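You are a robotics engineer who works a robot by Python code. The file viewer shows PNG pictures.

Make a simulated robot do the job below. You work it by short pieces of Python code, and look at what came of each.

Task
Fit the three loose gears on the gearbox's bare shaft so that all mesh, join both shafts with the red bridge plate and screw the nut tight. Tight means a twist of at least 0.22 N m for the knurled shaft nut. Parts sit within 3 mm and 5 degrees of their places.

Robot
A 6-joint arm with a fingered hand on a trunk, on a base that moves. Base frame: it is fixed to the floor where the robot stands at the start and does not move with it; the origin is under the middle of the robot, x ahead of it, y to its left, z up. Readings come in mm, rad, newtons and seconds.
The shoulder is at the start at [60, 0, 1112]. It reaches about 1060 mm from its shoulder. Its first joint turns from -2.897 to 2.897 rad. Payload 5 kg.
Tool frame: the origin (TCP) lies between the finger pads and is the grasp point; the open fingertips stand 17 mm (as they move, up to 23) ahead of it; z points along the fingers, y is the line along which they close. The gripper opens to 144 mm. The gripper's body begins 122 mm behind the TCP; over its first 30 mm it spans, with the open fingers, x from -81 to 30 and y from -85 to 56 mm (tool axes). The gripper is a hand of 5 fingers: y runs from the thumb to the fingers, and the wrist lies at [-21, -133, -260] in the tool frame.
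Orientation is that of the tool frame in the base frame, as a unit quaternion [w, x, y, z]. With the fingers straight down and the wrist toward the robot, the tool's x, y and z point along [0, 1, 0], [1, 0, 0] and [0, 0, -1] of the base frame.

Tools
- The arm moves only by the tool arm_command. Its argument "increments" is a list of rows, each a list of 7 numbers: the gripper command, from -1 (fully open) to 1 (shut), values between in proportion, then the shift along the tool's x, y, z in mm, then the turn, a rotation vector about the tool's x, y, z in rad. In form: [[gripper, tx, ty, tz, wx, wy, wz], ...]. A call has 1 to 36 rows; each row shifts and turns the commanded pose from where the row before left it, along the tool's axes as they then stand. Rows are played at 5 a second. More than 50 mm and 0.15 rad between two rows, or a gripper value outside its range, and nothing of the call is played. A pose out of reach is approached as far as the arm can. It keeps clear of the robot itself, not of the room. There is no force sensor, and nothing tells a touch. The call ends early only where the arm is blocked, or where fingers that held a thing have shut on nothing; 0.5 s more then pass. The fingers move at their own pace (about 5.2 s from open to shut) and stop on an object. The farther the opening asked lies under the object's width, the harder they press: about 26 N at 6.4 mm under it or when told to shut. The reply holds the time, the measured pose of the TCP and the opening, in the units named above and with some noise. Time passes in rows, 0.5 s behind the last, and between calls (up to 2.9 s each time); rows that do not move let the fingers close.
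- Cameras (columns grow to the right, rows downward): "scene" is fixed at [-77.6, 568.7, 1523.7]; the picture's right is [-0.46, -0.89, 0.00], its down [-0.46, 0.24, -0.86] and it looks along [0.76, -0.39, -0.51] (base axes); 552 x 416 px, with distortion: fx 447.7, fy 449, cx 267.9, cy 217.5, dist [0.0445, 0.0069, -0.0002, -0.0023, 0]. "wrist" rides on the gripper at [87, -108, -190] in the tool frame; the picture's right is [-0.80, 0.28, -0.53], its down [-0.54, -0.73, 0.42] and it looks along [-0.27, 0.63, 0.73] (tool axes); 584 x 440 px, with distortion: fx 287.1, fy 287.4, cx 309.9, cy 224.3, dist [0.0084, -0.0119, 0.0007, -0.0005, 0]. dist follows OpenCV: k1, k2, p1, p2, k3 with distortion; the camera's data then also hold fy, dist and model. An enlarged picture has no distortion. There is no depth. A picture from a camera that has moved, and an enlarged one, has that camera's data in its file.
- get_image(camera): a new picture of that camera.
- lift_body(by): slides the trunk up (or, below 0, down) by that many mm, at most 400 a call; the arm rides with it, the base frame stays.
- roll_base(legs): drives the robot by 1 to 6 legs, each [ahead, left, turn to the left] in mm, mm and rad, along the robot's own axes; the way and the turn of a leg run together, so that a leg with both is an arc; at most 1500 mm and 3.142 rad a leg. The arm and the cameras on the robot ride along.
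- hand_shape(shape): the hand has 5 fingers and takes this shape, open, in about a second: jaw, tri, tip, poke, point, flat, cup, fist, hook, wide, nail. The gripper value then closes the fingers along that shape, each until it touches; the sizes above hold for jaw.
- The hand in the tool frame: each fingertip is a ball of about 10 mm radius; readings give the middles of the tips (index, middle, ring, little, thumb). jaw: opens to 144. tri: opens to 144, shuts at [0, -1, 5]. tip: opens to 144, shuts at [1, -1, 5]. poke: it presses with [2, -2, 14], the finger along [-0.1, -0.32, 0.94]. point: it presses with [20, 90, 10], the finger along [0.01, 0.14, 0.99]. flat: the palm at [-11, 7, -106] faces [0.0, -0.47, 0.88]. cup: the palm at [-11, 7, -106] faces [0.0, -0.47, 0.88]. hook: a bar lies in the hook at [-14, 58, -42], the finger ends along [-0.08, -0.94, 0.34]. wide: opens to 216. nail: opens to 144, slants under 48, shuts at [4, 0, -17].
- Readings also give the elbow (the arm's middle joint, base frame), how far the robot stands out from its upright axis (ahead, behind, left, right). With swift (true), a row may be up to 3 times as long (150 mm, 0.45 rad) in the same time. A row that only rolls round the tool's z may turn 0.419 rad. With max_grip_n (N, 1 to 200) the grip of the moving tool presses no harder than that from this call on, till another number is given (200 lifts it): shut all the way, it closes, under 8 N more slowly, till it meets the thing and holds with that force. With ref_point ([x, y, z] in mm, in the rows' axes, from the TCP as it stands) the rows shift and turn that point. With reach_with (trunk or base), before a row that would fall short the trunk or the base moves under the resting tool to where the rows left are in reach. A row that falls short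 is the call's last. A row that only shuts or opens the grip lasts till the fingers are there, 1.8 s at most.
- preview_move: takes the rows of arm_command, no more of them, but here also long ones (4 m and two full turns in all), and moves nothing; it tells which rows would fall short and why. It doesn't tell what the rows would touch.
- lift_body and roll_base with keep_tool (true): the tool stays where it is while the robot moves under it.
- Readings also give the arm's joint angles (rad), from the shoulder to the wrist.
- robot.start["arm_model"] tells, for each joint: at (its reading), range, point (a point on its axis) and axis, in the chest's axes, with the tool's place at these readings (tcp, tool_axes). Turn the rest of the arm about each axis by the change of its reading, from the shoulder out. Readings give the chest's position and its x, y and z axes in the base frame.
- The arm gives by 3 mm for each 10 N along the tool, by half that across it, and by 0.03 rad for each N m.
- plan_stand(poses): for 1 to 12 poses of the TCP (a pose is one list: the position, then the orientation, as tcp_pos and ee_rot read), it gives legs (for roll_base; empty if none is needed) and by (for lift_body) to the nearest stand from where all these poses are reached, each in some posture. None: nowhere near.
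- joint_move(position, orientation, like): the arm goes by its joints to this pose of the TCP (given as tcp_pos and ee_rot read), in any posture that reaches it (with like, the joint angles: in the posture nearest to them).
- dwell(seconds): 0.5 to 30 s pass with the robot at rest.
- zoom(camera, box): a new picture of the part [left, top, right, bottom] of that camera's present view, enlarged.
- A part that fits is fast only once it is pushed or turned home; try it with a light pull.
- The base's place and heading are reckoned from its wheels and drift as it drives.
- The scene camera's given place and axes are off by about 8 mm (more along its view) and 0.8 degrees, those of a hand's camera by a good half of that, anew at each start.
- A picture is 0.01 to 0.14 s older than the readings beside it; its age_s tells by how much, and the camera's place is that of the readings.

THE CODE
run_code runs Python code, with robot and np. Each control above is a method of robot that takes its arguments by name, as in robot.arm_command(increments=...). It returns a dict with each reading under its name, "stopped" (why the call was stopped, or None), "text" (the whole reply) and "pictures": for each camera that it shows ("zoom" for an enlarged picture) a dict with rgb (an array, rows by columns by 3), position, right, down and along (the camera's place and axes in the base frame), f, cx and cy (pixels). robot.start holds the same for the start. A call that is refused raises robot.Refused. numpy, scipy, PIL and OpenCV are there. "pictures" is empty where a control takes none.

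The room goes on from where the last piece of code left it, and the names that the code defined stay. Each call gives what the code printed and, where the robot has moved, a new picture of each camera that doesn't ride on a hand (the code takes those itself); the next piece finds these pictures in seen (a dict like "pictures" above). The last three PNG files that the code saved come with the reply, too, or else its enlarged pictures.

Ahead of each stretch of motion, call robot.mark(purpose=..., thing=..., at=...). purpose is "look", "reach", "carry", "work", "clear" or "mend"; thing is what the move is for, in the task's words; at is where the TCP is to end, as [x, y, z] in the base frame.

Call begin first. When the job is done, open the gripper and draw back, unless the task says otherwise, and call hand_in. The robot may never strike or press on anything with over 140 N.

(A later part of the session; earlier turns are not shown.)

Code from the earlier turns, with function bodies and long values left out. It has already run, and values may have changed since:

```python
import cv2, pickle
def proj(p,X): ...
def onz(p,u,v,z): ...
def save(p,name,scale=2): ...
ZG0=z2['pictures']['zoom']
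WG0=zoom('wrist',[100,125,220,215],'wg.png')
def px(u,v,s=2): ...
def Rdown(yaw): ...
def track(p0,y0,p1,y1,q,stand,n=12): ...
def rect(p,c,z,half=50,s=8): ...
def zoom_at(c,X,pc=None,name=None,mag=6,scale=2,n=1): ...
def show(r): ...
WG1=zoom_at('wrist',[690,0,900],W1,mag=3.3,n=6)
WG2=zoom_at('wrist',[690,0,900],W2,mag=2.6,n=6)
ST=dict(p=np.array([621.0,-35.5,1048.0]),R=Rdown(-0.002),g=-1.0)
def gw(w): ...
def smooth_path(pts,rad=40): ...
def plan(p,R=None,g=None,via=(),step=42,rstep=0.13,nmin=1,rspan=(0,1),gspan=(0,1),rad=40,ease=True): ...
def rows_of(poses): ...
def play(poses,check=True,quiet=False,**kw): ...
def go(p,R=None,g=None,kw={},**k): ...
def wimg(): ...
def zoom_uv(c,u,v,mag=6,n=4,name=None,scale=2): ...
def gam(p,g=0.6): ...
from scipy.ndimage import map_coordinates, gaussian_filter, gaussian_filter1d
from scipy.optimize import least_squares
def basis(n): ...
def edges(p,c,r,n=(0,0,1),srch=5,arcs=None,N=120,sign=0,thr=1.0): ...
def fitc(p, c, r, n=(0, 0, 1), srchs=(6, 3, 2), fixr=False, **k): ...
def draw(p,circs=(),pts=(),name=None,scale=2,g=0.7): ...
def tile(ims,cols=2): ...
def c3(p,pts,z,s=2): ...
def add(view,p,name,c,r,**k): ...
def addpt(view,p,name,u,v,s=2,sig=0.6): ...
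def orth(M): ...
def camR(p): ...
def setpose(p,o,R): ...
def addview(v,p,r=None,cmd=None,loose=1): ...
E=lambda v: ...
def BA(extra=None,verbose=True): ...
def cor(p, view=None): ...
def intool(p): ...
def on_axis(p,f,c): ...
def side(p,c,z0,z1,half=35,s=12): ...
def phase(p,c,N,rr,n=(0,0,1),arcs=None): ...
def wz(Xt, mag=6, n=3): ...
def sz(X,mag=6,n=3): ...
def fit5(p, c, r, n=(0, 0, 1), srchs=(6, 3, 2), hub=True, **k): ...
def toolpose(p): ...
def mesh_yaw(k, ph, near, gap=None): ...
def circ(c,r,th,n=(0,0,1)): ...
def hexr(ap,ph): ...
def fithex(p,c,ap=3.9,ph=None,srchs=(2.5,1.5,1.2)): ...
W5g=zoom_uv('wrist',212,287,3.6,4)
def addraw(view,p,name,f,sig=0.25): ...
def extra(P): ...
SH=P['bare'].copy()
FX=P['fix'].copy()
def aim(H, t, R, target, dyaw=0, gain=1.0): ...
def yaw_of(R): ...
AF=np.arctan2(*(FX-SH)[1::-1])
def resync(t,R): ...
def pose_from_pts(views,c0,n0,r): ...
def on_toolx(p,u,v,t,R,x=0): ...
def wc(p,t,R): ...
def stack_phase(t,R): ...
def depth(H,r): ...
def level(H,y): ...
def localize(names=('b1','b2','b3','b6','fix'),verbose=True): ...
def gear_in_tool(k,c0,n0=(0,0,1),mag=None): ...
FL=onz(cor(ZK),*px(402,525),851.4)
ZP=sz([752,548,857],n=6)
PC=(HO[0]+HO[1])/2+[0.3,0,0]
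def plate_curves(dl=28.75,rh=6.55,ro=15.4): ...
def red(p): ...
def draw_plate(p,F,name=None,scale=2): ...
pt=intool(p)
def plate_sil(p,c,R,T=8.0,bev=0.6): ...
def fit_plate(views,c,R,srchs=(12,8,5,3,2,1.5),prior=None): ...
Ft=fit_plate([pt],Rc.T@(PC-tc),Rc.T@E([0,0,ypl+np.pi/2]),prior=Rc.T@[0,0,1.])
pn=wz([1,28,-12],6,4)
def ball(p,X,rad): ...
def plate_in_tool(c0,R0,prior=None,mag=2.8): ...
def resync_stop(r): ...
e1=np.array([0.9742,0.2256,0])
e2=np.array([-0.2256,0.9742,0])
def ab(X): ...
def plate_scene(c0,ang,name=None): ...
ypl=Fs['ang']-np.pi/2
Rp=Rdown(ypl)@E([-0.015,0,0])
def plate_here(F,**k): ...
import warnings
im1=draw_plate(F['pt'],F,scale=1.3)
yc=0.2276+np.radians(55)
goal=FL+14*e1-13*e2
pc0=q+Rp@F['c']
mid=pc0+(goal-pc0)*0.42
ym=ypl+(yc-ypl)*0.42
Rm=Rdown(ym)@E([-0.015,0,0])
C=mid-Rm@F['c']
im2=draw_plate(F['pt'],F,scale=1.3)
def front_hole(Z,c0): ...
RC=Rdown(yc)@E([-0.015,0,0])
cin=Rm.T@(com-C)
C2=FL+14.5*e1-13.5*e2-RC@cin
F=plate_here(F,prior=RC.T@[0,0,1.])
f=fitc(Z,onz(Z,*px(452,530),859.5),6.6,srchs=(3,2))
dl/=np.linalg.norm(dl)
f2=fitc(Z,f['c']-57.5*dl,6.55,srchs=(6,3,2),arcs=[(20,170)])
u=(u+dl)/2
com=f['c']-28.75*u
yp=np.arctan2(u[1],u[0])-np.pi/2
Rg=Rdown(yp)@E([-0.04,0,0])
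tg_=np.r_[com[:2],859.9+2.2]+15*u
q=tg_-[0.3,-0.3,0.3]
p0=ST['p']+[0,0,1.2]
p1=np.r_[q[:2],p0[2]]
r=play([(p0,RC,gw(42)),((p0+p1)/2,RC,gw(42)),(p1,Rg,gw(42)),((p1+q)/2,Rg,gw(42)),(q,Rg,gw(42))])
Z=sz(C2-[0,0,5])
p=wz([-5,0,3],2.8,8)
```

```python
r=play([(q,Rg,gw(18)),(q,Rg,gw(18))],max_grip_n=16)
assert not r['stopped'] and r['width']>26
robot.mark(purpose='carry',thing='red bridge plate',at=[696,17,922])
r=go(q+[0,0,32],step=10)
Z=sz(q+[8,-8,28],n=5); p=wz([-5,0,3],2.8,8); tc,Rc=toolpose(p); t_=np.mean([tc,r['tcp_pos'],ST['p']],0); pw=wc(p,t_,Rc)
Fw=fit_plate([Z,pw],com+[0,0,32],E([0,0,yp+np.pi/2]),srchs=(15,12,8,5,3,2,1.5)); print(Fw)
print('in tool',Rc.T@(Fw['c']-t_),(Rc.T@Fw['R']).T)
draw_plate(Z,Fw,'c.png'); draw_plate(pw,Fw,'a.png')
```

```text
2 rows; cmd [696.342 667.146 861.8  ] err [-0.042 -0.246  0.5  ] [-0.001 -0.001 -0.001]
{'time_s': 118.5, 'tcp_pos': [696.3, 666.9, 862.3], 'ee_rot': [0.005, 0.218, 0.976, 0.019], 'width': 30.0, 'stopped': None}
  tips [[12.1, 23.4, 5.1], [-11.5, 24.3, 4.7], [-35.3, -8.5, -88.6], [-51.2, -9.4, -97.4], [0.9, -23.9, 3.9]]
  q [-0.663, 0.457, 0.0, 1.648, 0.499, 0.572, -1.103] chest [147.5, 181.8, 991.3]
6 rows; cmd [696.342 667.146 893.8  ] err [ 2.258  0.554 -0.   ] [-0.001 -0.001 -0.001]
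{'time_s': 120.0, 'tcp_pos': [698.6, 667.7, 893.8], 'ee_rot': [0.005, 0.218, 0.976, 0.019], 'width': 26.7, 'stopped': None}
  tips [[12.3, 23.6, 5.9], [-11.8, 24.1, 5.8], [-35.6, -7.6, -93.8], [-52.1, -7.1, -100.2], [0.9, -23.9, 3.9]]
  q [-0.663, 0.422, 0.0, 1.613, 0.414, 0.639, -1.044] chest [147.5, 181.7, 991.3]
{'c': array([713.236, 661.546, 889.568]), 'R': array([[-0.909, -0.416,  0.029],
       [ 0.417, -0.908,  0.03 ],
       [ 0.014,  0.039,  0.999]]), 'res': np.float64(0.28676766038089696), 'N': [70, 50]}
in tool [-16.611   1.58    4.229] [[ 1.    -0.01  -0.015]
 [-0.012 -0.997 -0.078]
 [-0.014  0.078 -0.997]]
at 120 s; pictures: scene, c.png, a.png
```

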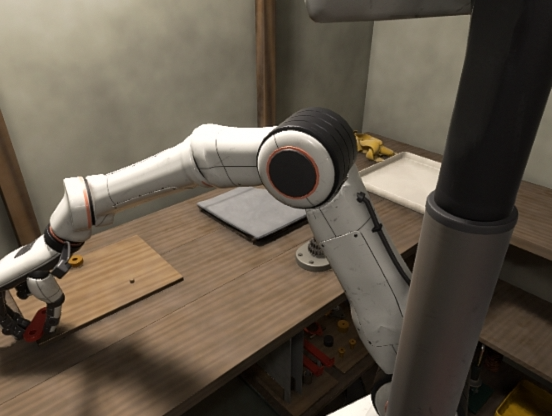

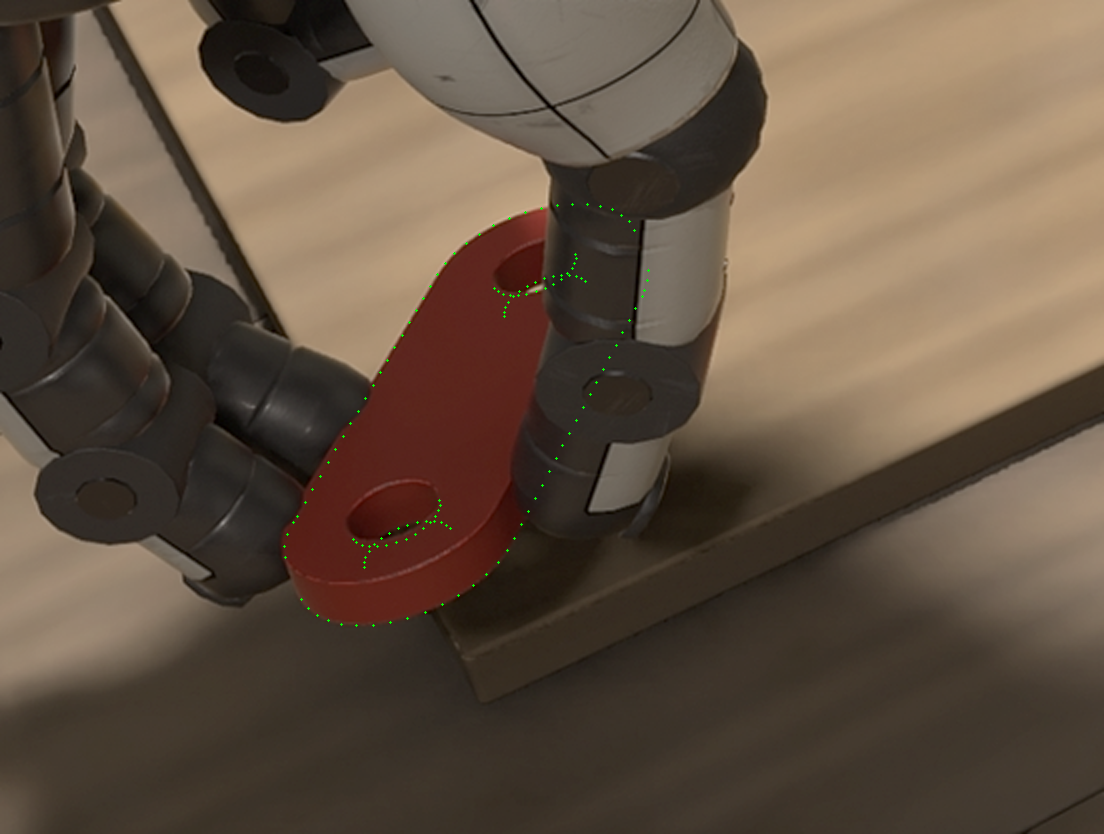

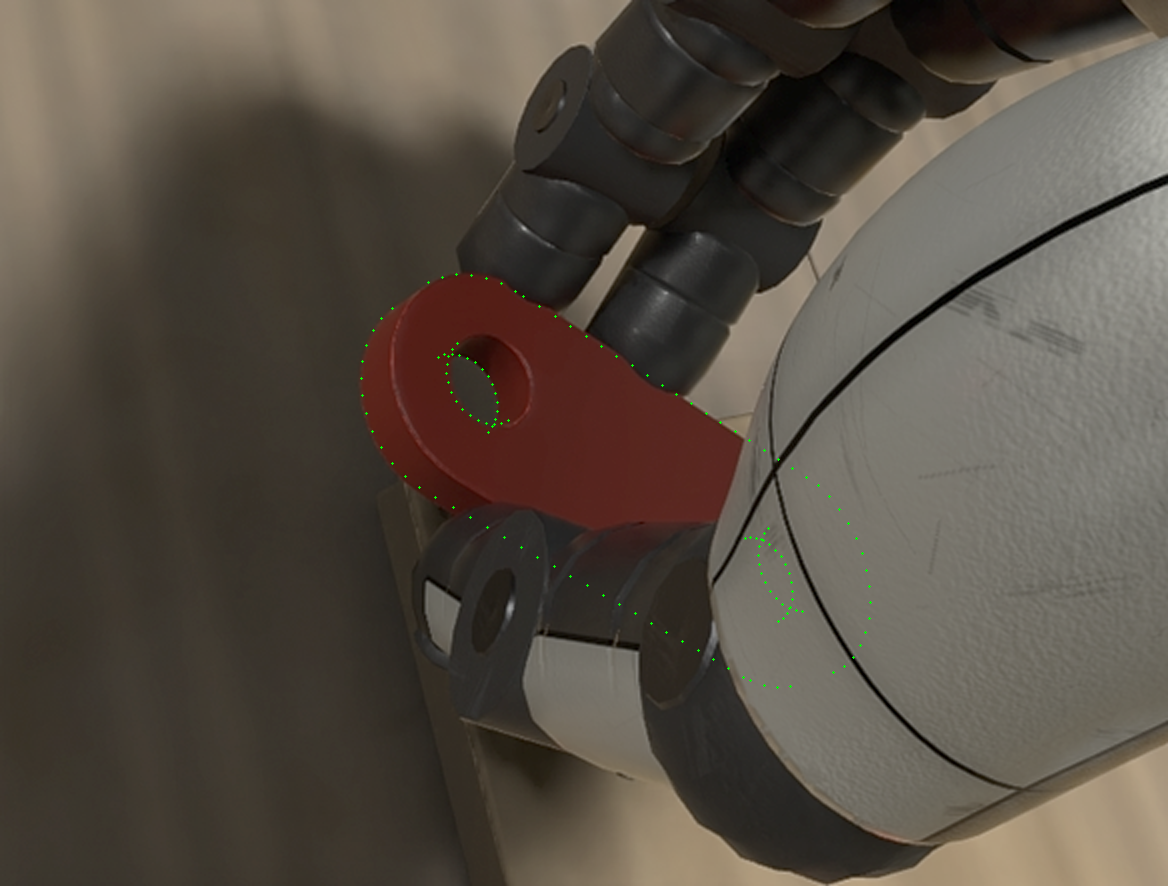

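```python
PW_A=p
MID=(SH+FX)/2; yg=AF-np.pi/2
cpl=np.array([-16,0.8,3.0]); R=Rdown(yg)@E([-0.055,0,0])
tt=np.r_[MID[:2],946]-R@cpl
ps=plan(tt,R,via=[[697,650,968],tt+[0,15,16]],step=42,rspan=(0.05,0.88),rad=22)
print((np.array([p_[0] for p_ in ps])-tt).round(0)[-5:])
r=play(ps)
t_,R_=localize(('b1','b2','b3','b6','fix'))
Z=sz(np.r_[MID[:2],925],n=6); p=wz([-5,0,3],2.8,8); pw=wc(p,t_,R_)
Fw=fit_plate([Z,pw],t_+R_@cpl,E([0,0,AF]),srchs=(12,8,5,3,2,1.5)); print(Fw)
print('in tool',R_.T@(Fw['c']-t_),(R_.T@Fw['R']).T)
draw_plate(Z,Fw,'c.png'); draw_plate(pw,Fw,'a.png')
```

```text
[[  0. 104.  16.]
 [  0.  64.  16.]
 [  0.  26.  15.]
 [  0.   5.   6.]
 [  0.   0.   0.]]
20 rows; cmd [694.478  17.737 948.951] err [-1.678 -0.637 -0.051] [0.    0.001 0.001]
{'time_s': 124.9, 'tcp_pos': [692.8, 17.1, 948.9], 'ee_rot': [0.017, 0.634, 0.773, 0.021], 'width': 27.1, 'stopped': None}
  tips [[12.5, 22.8, 5.2], [-11.9, 22.7, 6.6], [-34.8, -6.0, -93.1], [-52.1, -7.1, -100.2], [-0.6, -25.2, 4.5]]
  q [0.548, -0.058, 0.0, 2.084, 0.522, 0.824, -1.436] chest [149.2, 179.6, 992.2]
localize ['b1', 'b2', 'b3'] d [-0.491  0.275  0.725] maxres 0.54 tool-cmd [-1.587  0.738 -0.416] [0.001 0.003 0.003]
{'c': array([693.526,   2.785, 948.126]), 'R': array([[-0.162, -0.986, -0.045],
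       [ 0.986, -0.16 , -0.037],
       [ 0.029, -0.051,  0.998]]), 'res': np.float64(0.23675233190053913), 'N': [69, 67]}
in tool [-15.507  -2.486   0.251] [[ 0.999  0.037 -0.025]
 [ 0.037 -0.999 -0.001]
 [-0.025 -0.    -1.   ]]
at 125 s; pictures: scene, c.png, a.png
```

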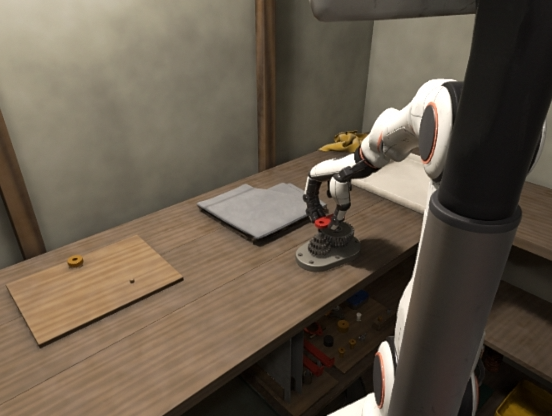

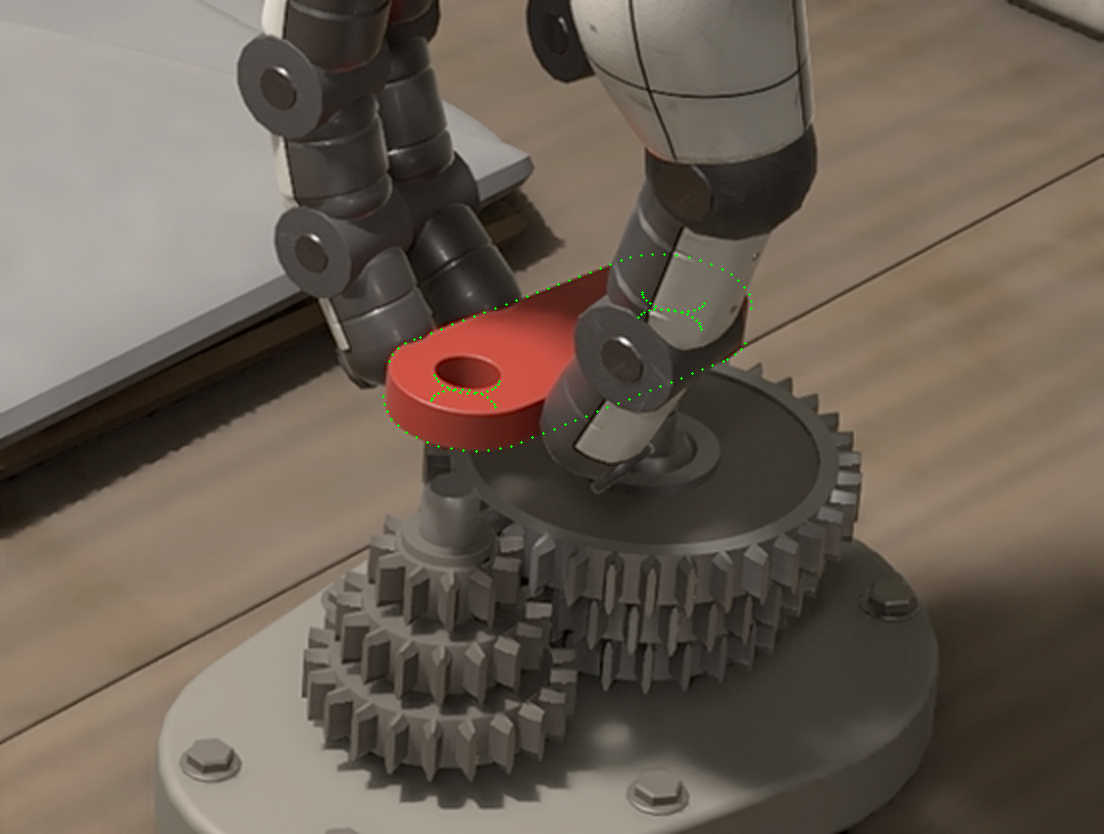

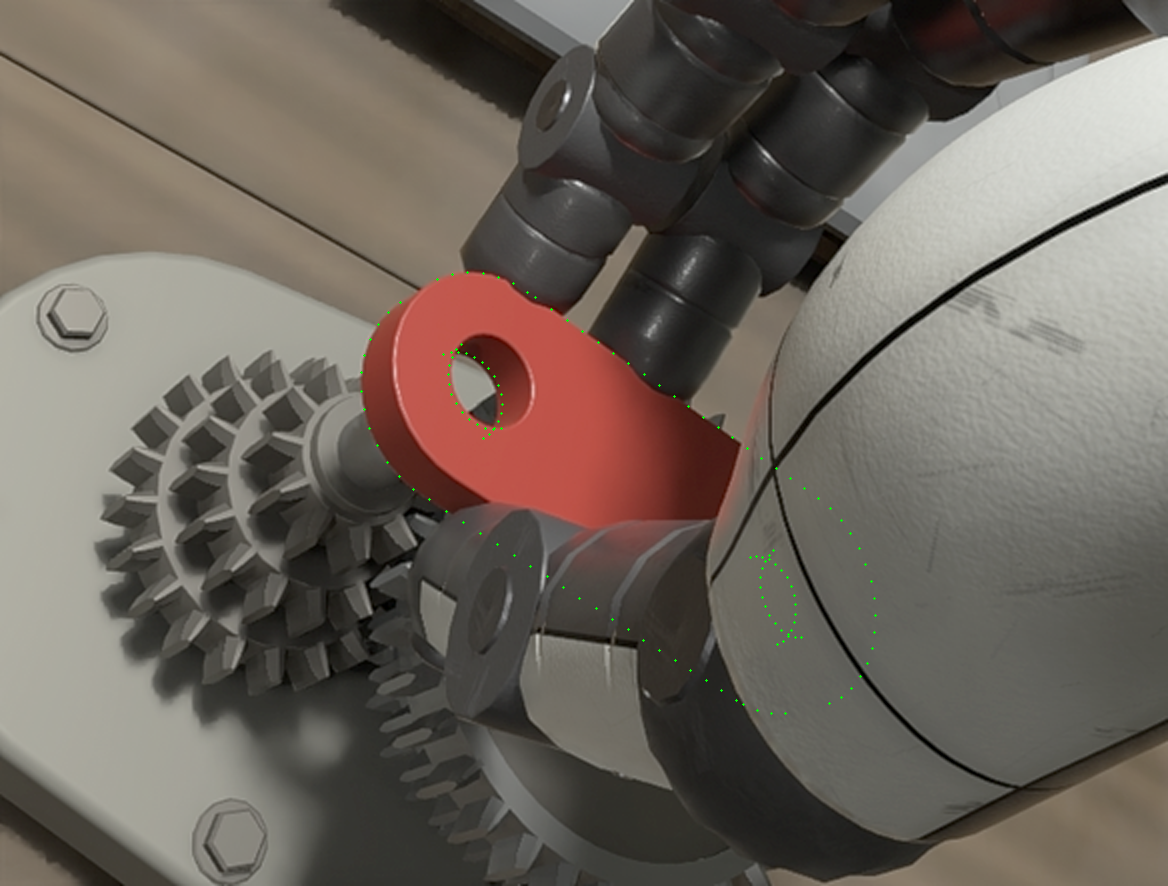

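```python
pA=wz([14,0,5],6,8); pB=wz([-22,12,3],6,8)
save(gam(pA,.7),'a.png'); save(gam(pB,.6),'b.png')
Z=sz(np.r_[MID[:2],935],n=12); save(gam(Z,.7)[130:280,180:400],'c.png',6)
```

```text
at 125 s; pictures: a.png, b.png, c.png
```

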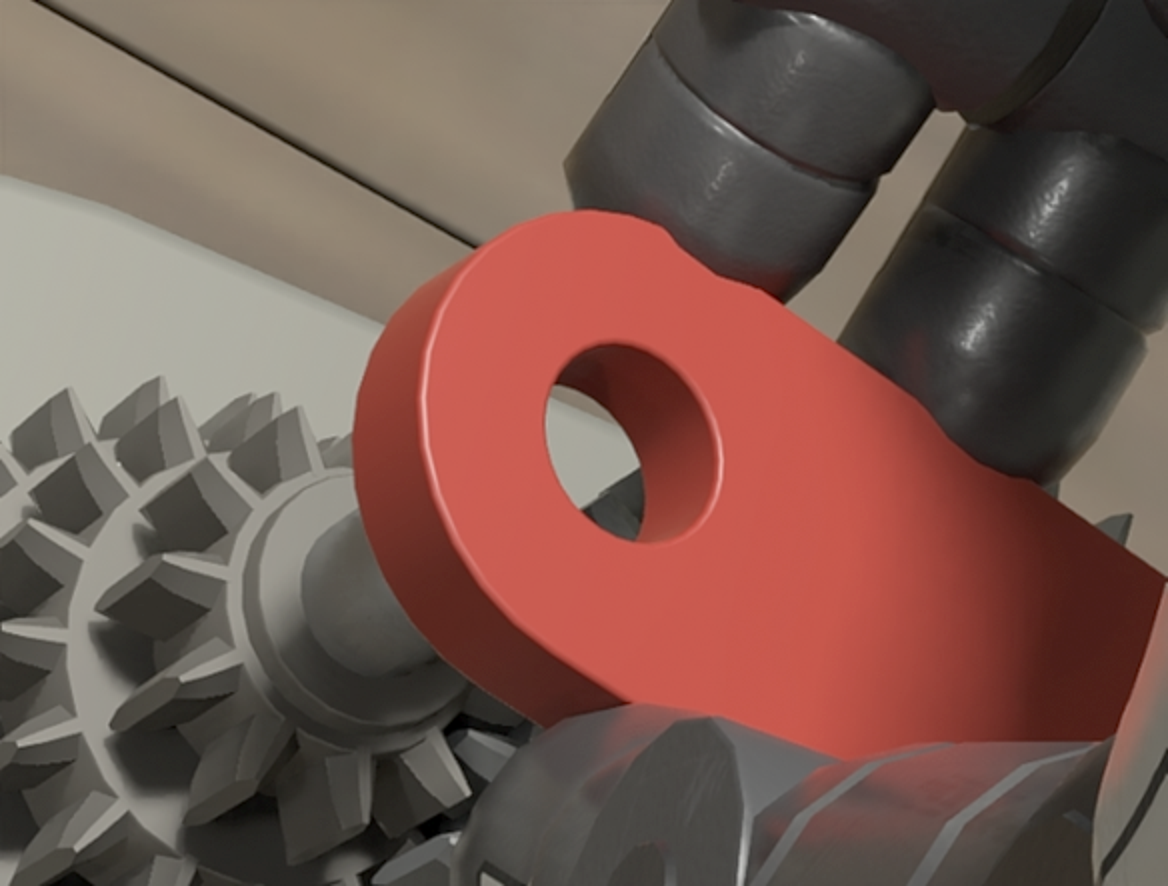

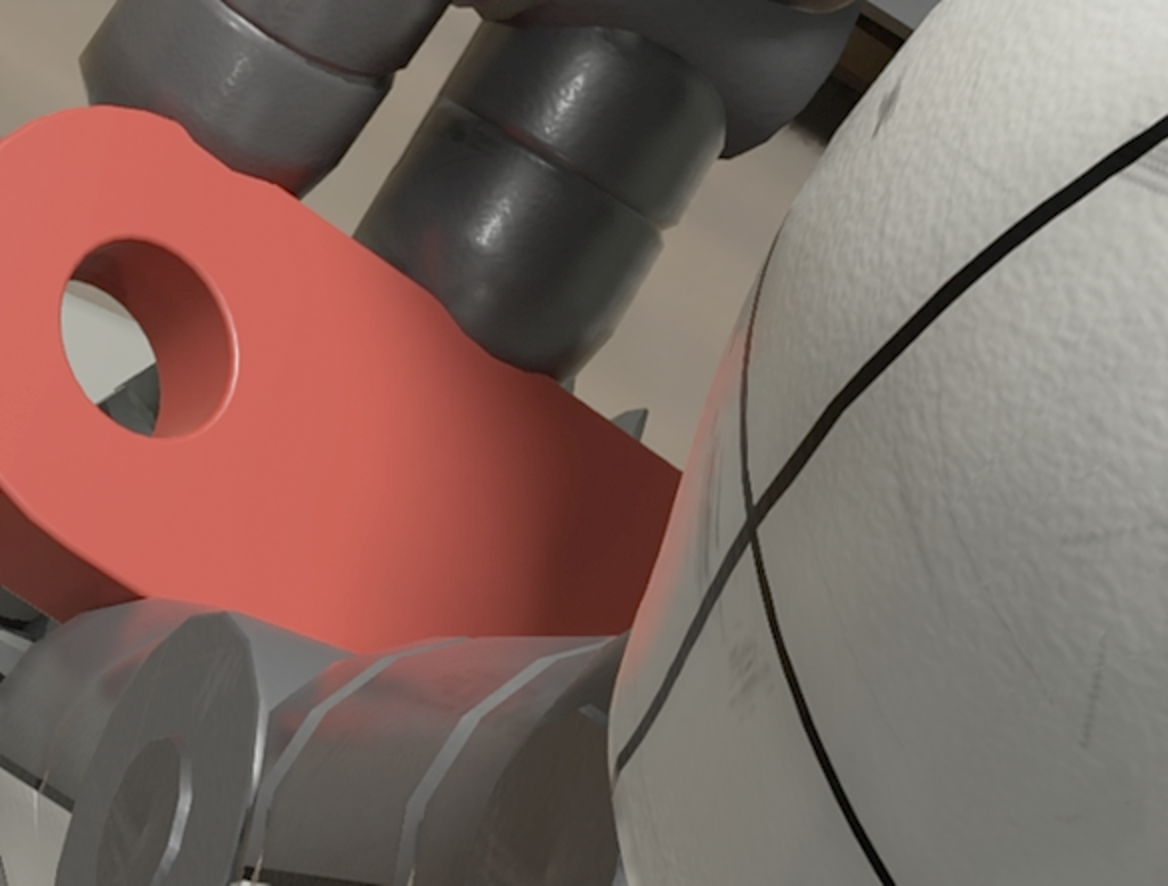

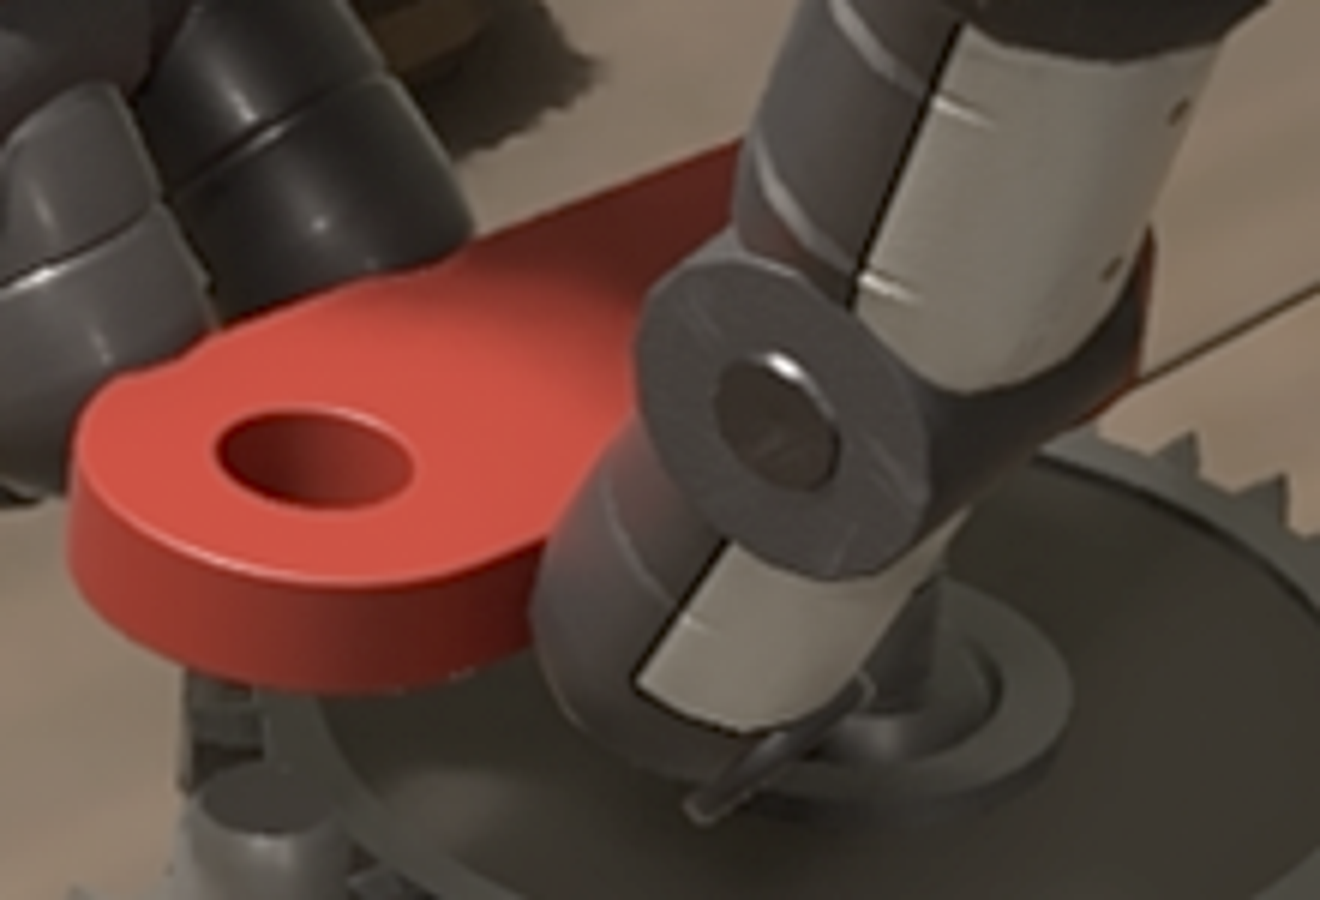

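```python
def plate_sil2(p,c,R,sh):
    T,bev,ro,rh=sh
    th=np.linspace(0,2*np.pi,72,endpoint=False); C_=[];N_=[]
    for s in (1,-1):
        d=np.c_[np.cos(th),np.sin(th),0*th]; C_.append(d*rh+[s*28.75,0,0]); N_.append(-d)
        a=np.linspace(-np.pi/2,np.pi/2,80); d=np.c_[s*np.cos(a),np.sin(a),0*a]; C_.append(d*ro+[s*28.75,0,0]); N_.append(d)
        x=np.linspace(-28.75,28.75,90); C_.append(np.c_[x,0*x+s*ro,0*x]); N_.append(np.c_[0*x,0*x+s,0*x])
    C_=np.vstack(C_); N_=np.vstack(N_)
    V=(p['position']-(c+C_@R.T))@R; vn=np.sum(V*N_,1); vz=V[:,2]; m=np.hypot(vn,vz)
    return C_,N_,vn>0,vz/m,-vn/m
def sil_pts(g,sh,sh0):
    C_,N_,front,nh,nz=g; T,bev,ro,rh=sh
    hole=np.zeros(len(C_),bool); hole[:72]=True; hole[242:314]=True
    L=C_+N_*np.where(hole,-(rh-sh0[3]),ro-sh0[2])[:,None]+N_*(bev*(nh-1))[:,None]; L[:,2]=np.where(front,-T+bev,-bev)+bev*nz
    return L
PSH=np.array([8,0.6,16,6.5])
def fit_plate2(views,c,R,srchs=(10,6,4,2.5,2),sh=None,free=True,sig=(0.3,0.3,0.2,0.2)):
    c=np.array(c,float); sh=np.array(PSH if sh is None else sh,float); sh_p=sh.copy()
    for s in srchs:
        D=[]; sh0=sh.copy()
        for p in views:
            g=plate_sil2(p,c,R,sh); N_=g[1]; X=c+sil_pts(g,sh,sh)@R.T; uv=proj(p,X)
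            tg=proj(p,X+0.01*np.cross([0,0,1.],N_)@R.T)-uv; tg/=np.linalg.norm(tg,axis=1)[:,None]
            nn=np.c_[tg[:,1],-tg[:,0]]; nn*=np.sign(np.sum(nn*(proj(p,X+0.01*N_@R.T)-uv),1))[:,None]
            ss=np.arange(-s-3,s+3.01,0.125); pts=uv[:,None]+ss[None,:,None]*nn[:,None]
            if '_rg' not in p: p['_rg']=gaussian_filter(p['rgb'][...,0].astype(float)-p['rgb'][...,1],0.6)
            sm=lambda a: map_coordinates(a,[pts[...,1],pts[...,0]],order=1,mode='nearest')
            pr=sm(red(p)); d=-gaussian_filter1d(sm(p['_rg']),5,axis=1,order=1)*8
            d[:,:24]=-1; d[:,-24:]=-1; i=d.argmax(1); k=np.arange(len(i)); Hh,Wd=p['rgb'].shape[:2]
            ok=(d[k,i]>2.5)&(i>24)&(i<len(ss)-25)&(pr[k,np.clip(i-20,0,None)]>0.25)&(pr[k,np.clip(i+22,0,len(ss)-1)]<0.2)&(uv[:,0]>4)&(uv[:,0]<Wd-5)&(uv[:,1]>4)&(uv[:,1]<Hh-5)
            D.append((p,g,ok,(uv+ss[i][:,None]*nn)[ok],nn[ok]))
        fr=free and s<5
        def f(x):
            R2=E(x[3:6])@R
            return np.concatenate([np.sum((proj(p,c+x[:3]+sil_pts(g,sh+x[6:],sh0)[ok]@R2.T)-e)*nn,1) for p,g,ok,e,nn in D]+[(sh+x[6:]-sh_p)/np.array(sig)*(0.3 if fr else 300)])
        o=least_squares(f,np.zeros(10),loss='soft_l1' if s>3 else 'cauchy',f_scale=0.12*s,x_scale=[1,1,1,.02,.02,.02,.1,.1,.1,.1]); c=c+o.x[:3]; R=E(o.x[3:6])@R; sh=sh+o.x[6:]
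    k=0; res=[]
    for d in D: res.append(round(float(np.median(np.abs(o.fun[k:k+d[2].sum()]))),2)); k+=d[2].sum()
    return dict(c=c,R=R,sh=sh,res=res,N=[int(d[2].sum()) for d in D])
def rep_plate(Fw):
    R=Fw['R']; print('c',Fw['c'],'yaw err',round(np.arctan2(R[1,0],R[0,0])-AF,4),'up',R[:,2],'sh',Fw['sh'],Fw['res'],Fw['N'])
    print('   holes-shafts',(Fw['c']+R@[28.75,0,-8]-FX),(Fw['c']+R@[-28.75,0,-8]-SH))
qA=wc(pA,t_,R_); qB=wc(pB,t_,R_)
for nm,vs,fr in (('both',[Z,qA,qB],True),('both fixed',[Z,qA,qB],False),('wrist fixed',[qA,qB],False)):
    F2=fit_plate2(vs,Fw['c'],Fw['R'],free=fr); print(nm); rep_plate(F2); print('   in tool',R_.T@(F2['c']-t_),(R_.T@F2['R'])[:,0],(R_.T@F2['R'])[:,2])
F0=fit_plate2([ZP],PC,E([0,0,0.307+np.pi/2])); print(F0['c'],F0['R'][:,2],F0['sh'],F0['res'],F0['N'])
```

```text
both
c [693.683   2.94  948.971] yaw err -0.0199 up [-0.015 -0.047  0.999] sh [ 9.631  0.989 15.756  6.469] [0.15, 0.15, 0.15] [164, 162, 111]
   holes-shafts [-4.166  1.158 22.453] [-5.3    1.011 10.849]
   in tool [-15.384  -2.258  -0.583] [ 0.999  0.025 -0.04 ] [-0.041  0.028 -0.999]
both fixed
c [693.426   2.765 948.409] yaw err -0.0331 up [-0.041 -0.032  0.999] sh [ 8.    0.6  16.    5.91] [0.24, 0.27, 0.3] [167, 167, 115]
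   holes-shafts [-3.841  0.946 21.358] [-5.72   0.634 10.823]
   in tool [-15.507  -2.573  -0.037] [ 0.999  0.037 -0.021] [-0.021  0.005 -1.   ]
wrist fixed
c [694.484   3.225 947.438] yaw err 0.0259 up [ 0.009 -0.087  0.996] sh [ 8.   0.6 16.   6.5] [0.55, 0.35] [158, 101]
   holes-shafts [-4.823  1.429 22.198] [-3.418  1.96   8.08 ]
   in tool [-15.266  -1.497   0.992] [ 0.996 -0.019 -0.086] [-0.085  0.043 -0.995]
[756.674 548.422 856.241] [-0.008  0.005  1.   ] [ 8.208 -0.072 15.999  6.436] [0.01] [362]
at 125 s; pictures: none, as the robot has not moved
```

```python
def plate_geo(p,c,R):
    g=plate_sil2(p,c,R,[8,0,16,6.5]); return g
def sil3(g,sh):
    C_,N_,front,nh,nz=g; T,bt,bb,ro,rh=sh
    hole=np.zeros(len(C_),bool); hole[:72]=True; hole[242:314]=True
    bev=np.where(front,bb,bt)
    L=C_+N_*np.where(hole,-(rh-6.5),ro-16)[:,None]+N_*(bev*(nh-1))[:,None]; L[:,2]=np.where(front,-T+bev,-bev)+bev*nz
    return L
def lum_edges(p,c,R,sh,s):
    g=plate_geo(p,c,R); N_=g[1]; X=c+sil3(g,sh)@R.T; uv=proj(p,X)
    tg=proj(p,X+0.01*np.cross([0,0,1.],N_)@R.T)-uv; tg/=np.linalg.norm(tg,axis=1)[:,None]
    nn=np.c_[tg[:,1],-tg[:,0]]; nn*=np.sign(np.sum(nn*(proj(p,X+0.01*N_@R.T)-uv),1))[:,None]
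    ss=np.arange(-s-3,s+3.01,0.05); pts=uv[:,None]+ss[None,:,None]*nn[:,None]
    if '_y' not in p: p['_y']=gaussian_filter(p['rgb']@np.array([.299,.587,.114]),0.5)
    sm=lambda a: map_coordinates(a,[pts[...,1],pts[...,0]],order=3,mode='nearest')
    pr=sm(red(p)); d=np.abs(gaussian_filter1d(sm(p['_y']),8,axis=1,order=1))*20
    d[:,:60]=-1; d[:,-60:]=-1; i=d.argmax(1); k=np.arange(len(i)); Hh,Wd=p['rgb'].shape[:2]
    ok=(d[k,i]>4)&(i>60)&(i<len(ss)-61)&(pr[k,np.clip(i-45,0,None)]>0.25)&(pr[k,np.clip(i+50,0,len(ss)-1)]<0.2)&(uv[:,0]>4)&(uv[:,0]<Wd-5)&(uv[:,1]>4)&(uv[:,1]<Hh-5)
    return p,g,ok,(uv+ss[i][:,None]*nn)[ok],nn[ok]
def fit_multi(sets,sh,srchs=(3,2,1.5),sig=(0.3,0.5,0.5,0.15,0.15)):
    # sets: dicts with views,c,R, optional up (known normal) and z
    sh=np.array(sh,float); shp=sh.copy(); sets=[dict(s) for s in sets]
    for s in srchs:
        DD=[[lum_edges(p,S['c'],S['R'],sh,s) for p in S['views']] for S in sets]
        def f(x,parts=False):
            out=[]; pri=[(sh+x[:5]-shp)/np.array(sig)*0.2]
            for j,(S,D) in enumerate(zip(sets,DD)):
                y=x[5+6*j:11+6*j]; R2=E(y[3:])@S['R']; c2=S['c']+y[:3]
                out+=[np.sum((proj(p,c2+sil3(g,sh+x[:5])[ok]@R2.T)-e)*nn,1) for p,g,ok,e,nn in D]
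                if 'up' in S: pri+=[(R2[:,2]-S['up'])*40]*10
                if 'z' in S: pri+=[np.array([c2[2]-S['z']])*0.1]*10
            return out if parts else np.concatenate(out+pri)
        o=least_squares(f,np.zeros(5+6*len(sets)),loss='cauchy',f_scale=0.12*s,x_scale=[.1]*5+[1,1,1,.02,.02,.02]*len(sets)); parts=f(o.x,True)
        sh=sh+o.x[:5]
        for j,S in enumerate(sets): y=o.x[5+6*j:11+6*j]; S['R']=E(y[3:])@S['R']; S['c']=S['c']+y[:3]; S['sh']=sh; S['D']=DD[j]
    k=0
    for S in sets:
        n=len(S['views']); S['res']=[round(float(np.median(np.abs(a))),2) for a in parts[k:k+n]]; S['N']=[len(a) for a in parts[k:k+n]]; S['parts']=parts[k:k+n]; k+=n
    return sets
Rh=toolpose(pn)[1]
S_flat=[dict(views=[ZP],c=np.array([752.7,548.45,859.7]),R=E([0,0,0.307+np.pi/2]),up=np.array([0,0,1.]),z=859.7),dict(views=[pt],c=Ft['c'],R=Ft['R'],up=Rh.T@[0,0,1.])]
F2=fit_plate2([Z,qA,qB],Fw['c'],Fw['R'])
out=fit_multi(S_flat+[dict(views=[Z,qA,qB],c=F2['c']-[0,0,0.6],R=F2['R'])],[8,0.5,0.3,16,6.5],srchs=(4,3,2,1.5))
for S in out[:2]: print(S['c'],S['res'],S['N'])
F3=out[2]; rep_plate(F3); print('   in tool',R_.T@(F3['c']-t_),(R_.T@F3['R'])[:,0],(R_.T@F3['R'])[:,2])
F4=fit_multi([dict(views=[qA,qB],c=F3['c'],R=F3['R'])],F3['sh'],sig=[.01]*5)[0]; rep_plate(F4)
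F5=fit_multi([dict(views=[Z],c=F3['c'],R=F3['R'],z=F3['c'][2])],F3['sh'],sig=[.01]*5)[0]; rep_plate(F5)
def draw_res(S,j,scale=2):
    p,g,ok,e,nn=S['D'][j]; im=draw(p,scale=scale)
    for (u,v),n_,rr in zip((e+0.5)*scale-0.5,nn,S['parts'][j]): cv2.line(im,(int(u),int(v)),(int(u-n_[0]*rr*20),int(v-n_[1]*rr*20)),(0,255,0),1)
    return im
save(draw_res(F3,1),'a.png',1); save(draw_res(F3,0,5)[650:1400,900:2000],'b.png',1)
```

```text
[748.754 548.504 862.966] [0.08] [317]
[ 3.851 -0.875 26.021] [0.14] [172]
c [693.935   2.89  948.434] yaw err -0.0165 up [-0.011 -0.048  0.999] sh [ 9.299  0.643  0.931 15.797  6.457] [0.19, 0.21, 0.14] [139, 148, 100]
   holes-shafts [-4.043  1.098 21.971] [-4.99   0.989 10.257]
   in tool [-15.485  -2.048  -0.035] [ 0.999  0.021 -0.042] [-0.043  0.032 -0.999]
c [694.055   2.878 948.28 ] yaw err -0.0144 up [-0.01  -0.05   0.999] sh [ 9.299  0.643  0.931 15.795  6.471] [0.19, 0.15] [148, 101]
   holes-shafts [-3.99   1.092 21.892] [-4.816  1.012 10.029]
c [694.039   2.824 948.507] yaw err -0.0218 up [-0.003 -0.042  0.999] sh [ 9.3    0.642  0.93  15.797  6.457] [0.13] [136]
   holes-shafts [-3.851  1.018 21.918] [-5.091  0.846 10.451]
at 125 s; pictures: a.png, b.png
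```

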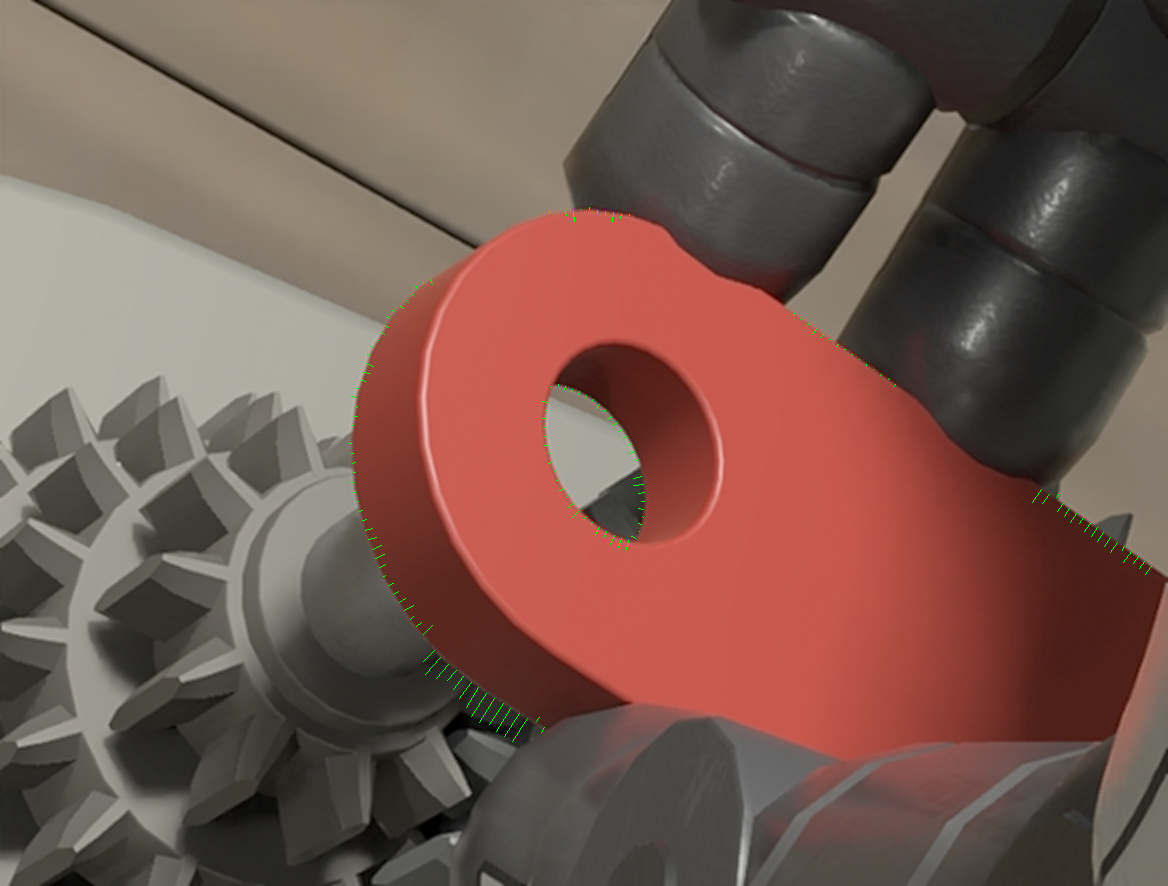

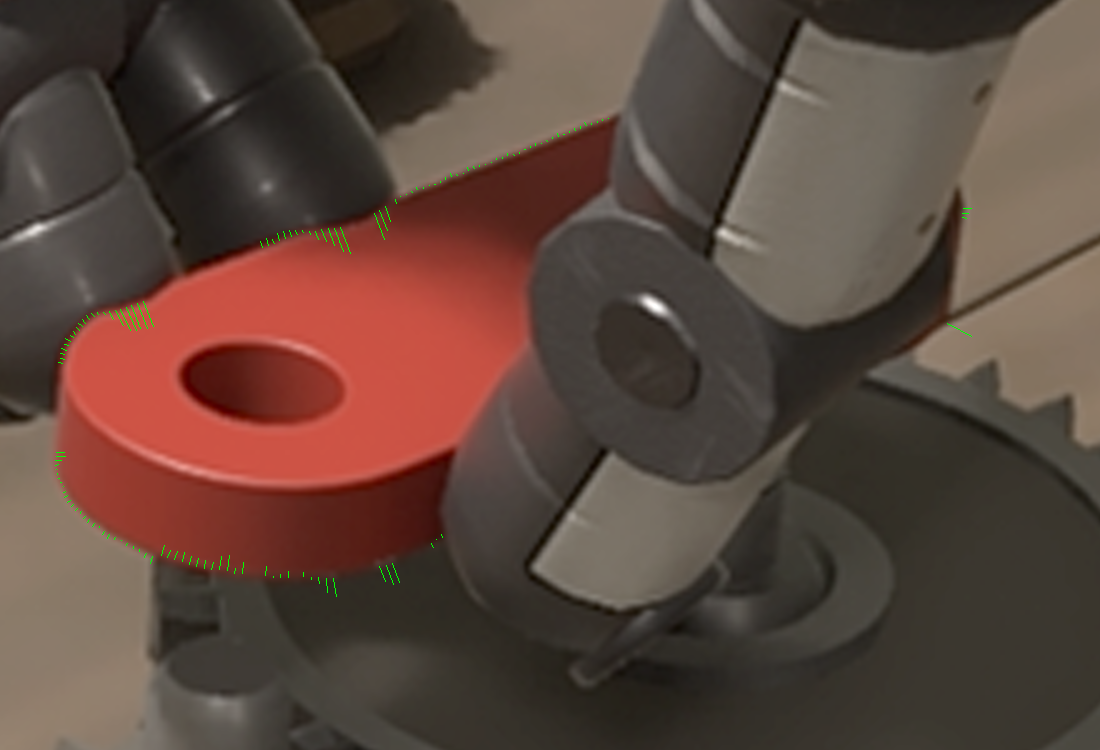

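```python
PSH3=F3['sh']
def aim_plate(F,t,R,ztop):
    dR=E([0,0,AF])@F['R'].T; t2=np.r_[MID[:2],ztop]+dR@(t-F['c'])
    return ST['p']+(t2-t),dR@ST['R']
def see_plate(ct,Rt,names=('b1','b2','b3','b6','fix')):
    t,R=localize(names); Z=sz(np.r_[MID[:2],930],n=8); qA=wc(wz([14,0,5],6,6),t,R); qB=wc(wz([-22,12,3],6,6),t,R)
    F=fit_multi([dict(views=[Z,qA,qB],c=t+R@ct,R=R@Rt)],PSH3,srchs=(5,3,2,1.5),sig=[.01]*5)[0]; rep_plate(F)
    F['ct']=R.T@(F['c']-t); F['Rt']=R.T@F['R']; print('   in tool',F['ct'],F['Rt'][:,0],F['Rt'][:,2])
    save(gam(Z,.7),'c.png'); save(draw_res(F,1),'a.png',1)
    return F,t,R
F3['ct']=R_.T@(F3['c']-t_); F3['Rt']=R_.T@F3['R']
p2,R2=aim_plate(F3,t_,R_,940.2)
r=go(p2,R2,step=5,rstep=0.03)
F4,t_,R_=see_plate(F3['ct'],F3['Rt'])
```

```text
4 rows; cmd [698.811  17.044 939.981] err [-1.311 -0.644 -0.781] [ 0.002  0.005 -0.004]
{'time_s': 126.0, 'tcp_pos': [697.5, 16.4, 939.2], 'ee_rot': [0.026, 0.629, 0.777, -0.001], 'width': 27.1, 'stopped': None}
  tips [[12.5, 22.8, 5.2], [-11.9, 22.7, 6.6], [-34.8, -6.0, -93.1], [-52.1, -7.1, -100.2], [-0.6, -25.2, 4.5]]
  q [0.518, -0.045, 0.0, 2.084, 0.494, 0.773, -1.408] chest [149.3, 179.6, 992.3]
localize ['b1', 'b2', 'b3'] d [ 1.013 -0.557  0.681] maxres 0.33 tool-cmd [-0.647  0.514 -0.675] [ 0.004  0.005 -0.001]
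c [700.717   1.536 938.135] yaw err 0.0048 up [ 0.007 -0.011  1.   ] sh [ 9.3    0.641  0.929 15.956  6.556] [0.15, 0.21, 0.2] [121, 150, 94]
   holes-shafts [ 1.994 -0.642 10.7  ] [ 2.26  -0.574  0.913]
   in tool [-16.139  -0.942   1.797] [ 0.999  0.014 -0.052] [-0.052  0.036 -0.998]
at 126 s; pictures: scene, c.png, a.png
```

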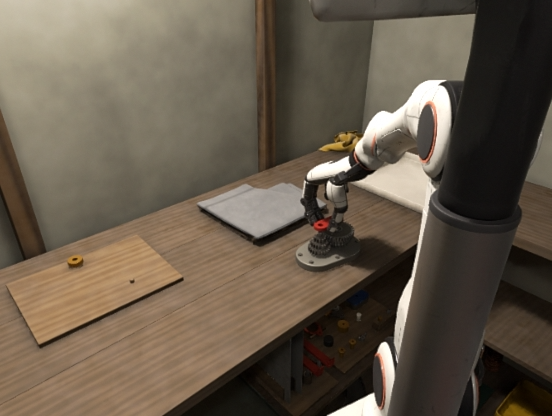

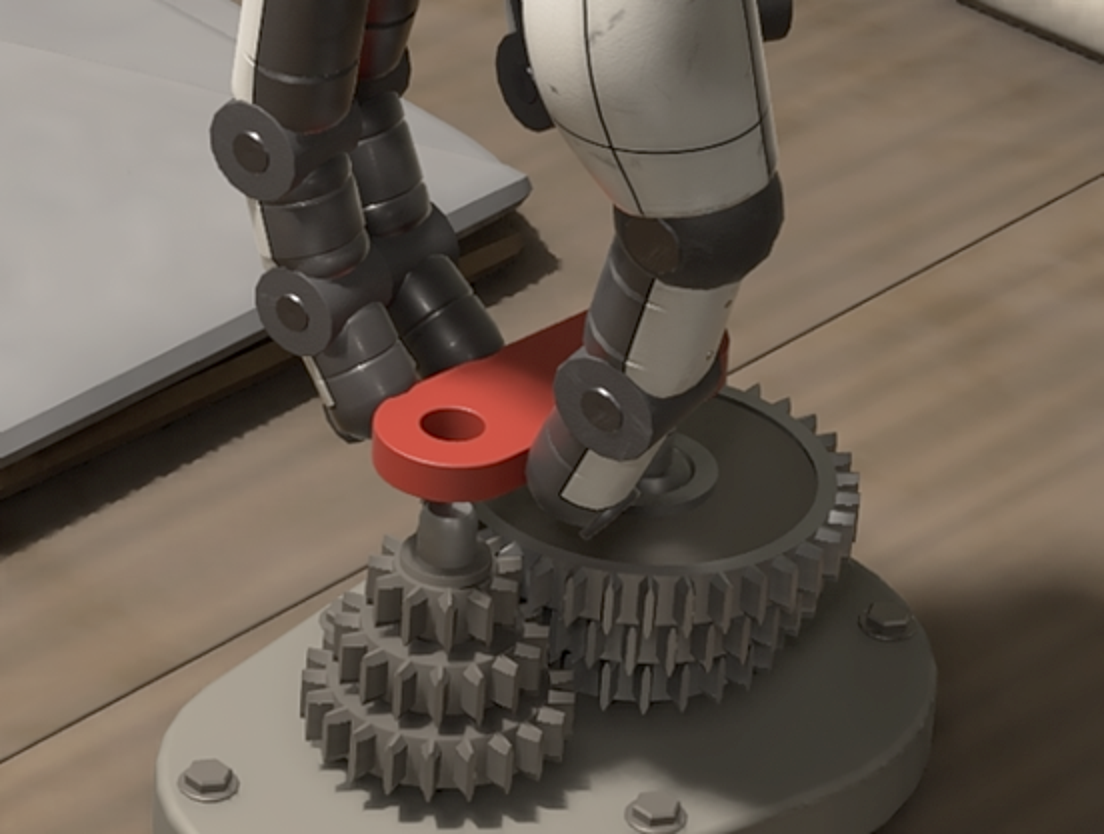

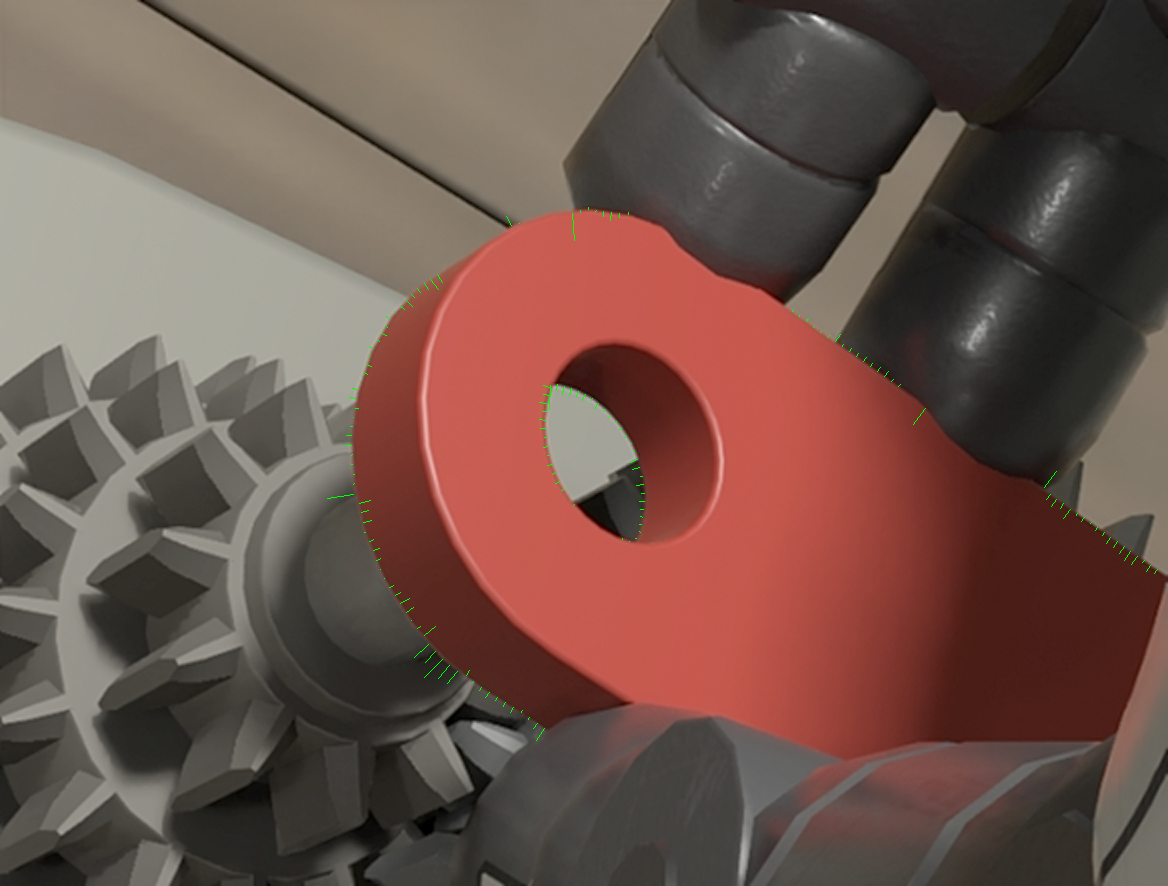

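```python
pS=wz(R_.T@(np.r_[FX[:2],895]-t_),5,6); pG=wz(R_.T@(np.r_[SH[:2],906]+[-30,0,0]-t_),5,6)
qS=wc(pS,t_,R_); qG=wc(pG,t_,R_); fs=[]
RINGS={}
for nm,z,rr in (('s1',878,23.39),('s2',892,17.14),('s3',906,10.89),('wash',908,9.5)):
    ob=[]
    for v,pp in (('w1',WG1),('w2',WG2),('w5',W5g),('w0',WG0),('s',ZG0)):
        qq=cor(pp,v); f=fitc(qq,np.r_[FX[:2],z],rr,srchs=(2.5,1.5,1.2),arcs=[(80,215)],sign=-1); ob.append(on_axis(qq,f,FX))
    print(nm,np.array(ob).round(2).tolist())
    f=fitc(qS,np.r_[FX[:2],z],rr,srchs=(5,3,1.5),arcs=[(80,215)],sign=-1); fs.append(f); print('   now',f['c']-FX,f['r'],f['res'],f['N'])
fg=fitc(qG,np.r_[SH[:2],906],40.89,srchs=(5,3,1.5),arcs=[(140,230)],sign=-1); print(fg['c']-SH,fg['r'],fg['res'],fg['N'])
draw(qS,fs,name='a.png'); draw(qG,[fg],name='b.png')
```

```text
s1 [[878.5, 23.25, 0.07], [878.75, 23.37, 0.03], [878.49, 23.25, 0.03], [878.43, 23.52, 0.26], [877.79, 22.67, 0.05]]
   now [  0.232  -0.108 -41.775] 23.43298381220016 0.19120764308505156 37
s2 [[892.59, 17.04, 0.09], [892.38, 16.97, 0.14], [892.43, 17.02, 0.01], [892.3, 17.18, 0.16], [891.94, 16.61, 0.04]]
   now [  0.098  -0.065 -27.775] 17.076247787167517 0.19236713128744254 36
s3 [[906.53, 10.78, 0.07], [906.35, 10.75, 0.1], [906.17, 10.69, 0.02], [906.15, 10.76, 0.01], [906.01, 10.46, 0.12]]
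   now [  0.05   -0.162 -13.775] 10.919053217433083 0.20542201048718095 35
wash [[908.12, 8.99, 0.05], [908.17, 8.98, 0.03], [908.36, 9.2, 0.01], [908.29, 9.14, 0.04], [908.72, 9.27, 0.0]]
   now [  0.045  -0.07  -11.775] 9.334208533188615 0.2128424608644272 45
[ -0.603   0.223 -22.884] 40.03937663711816 0.09842944889533686 14
at 126 s; pictures: a.png, b.png
```

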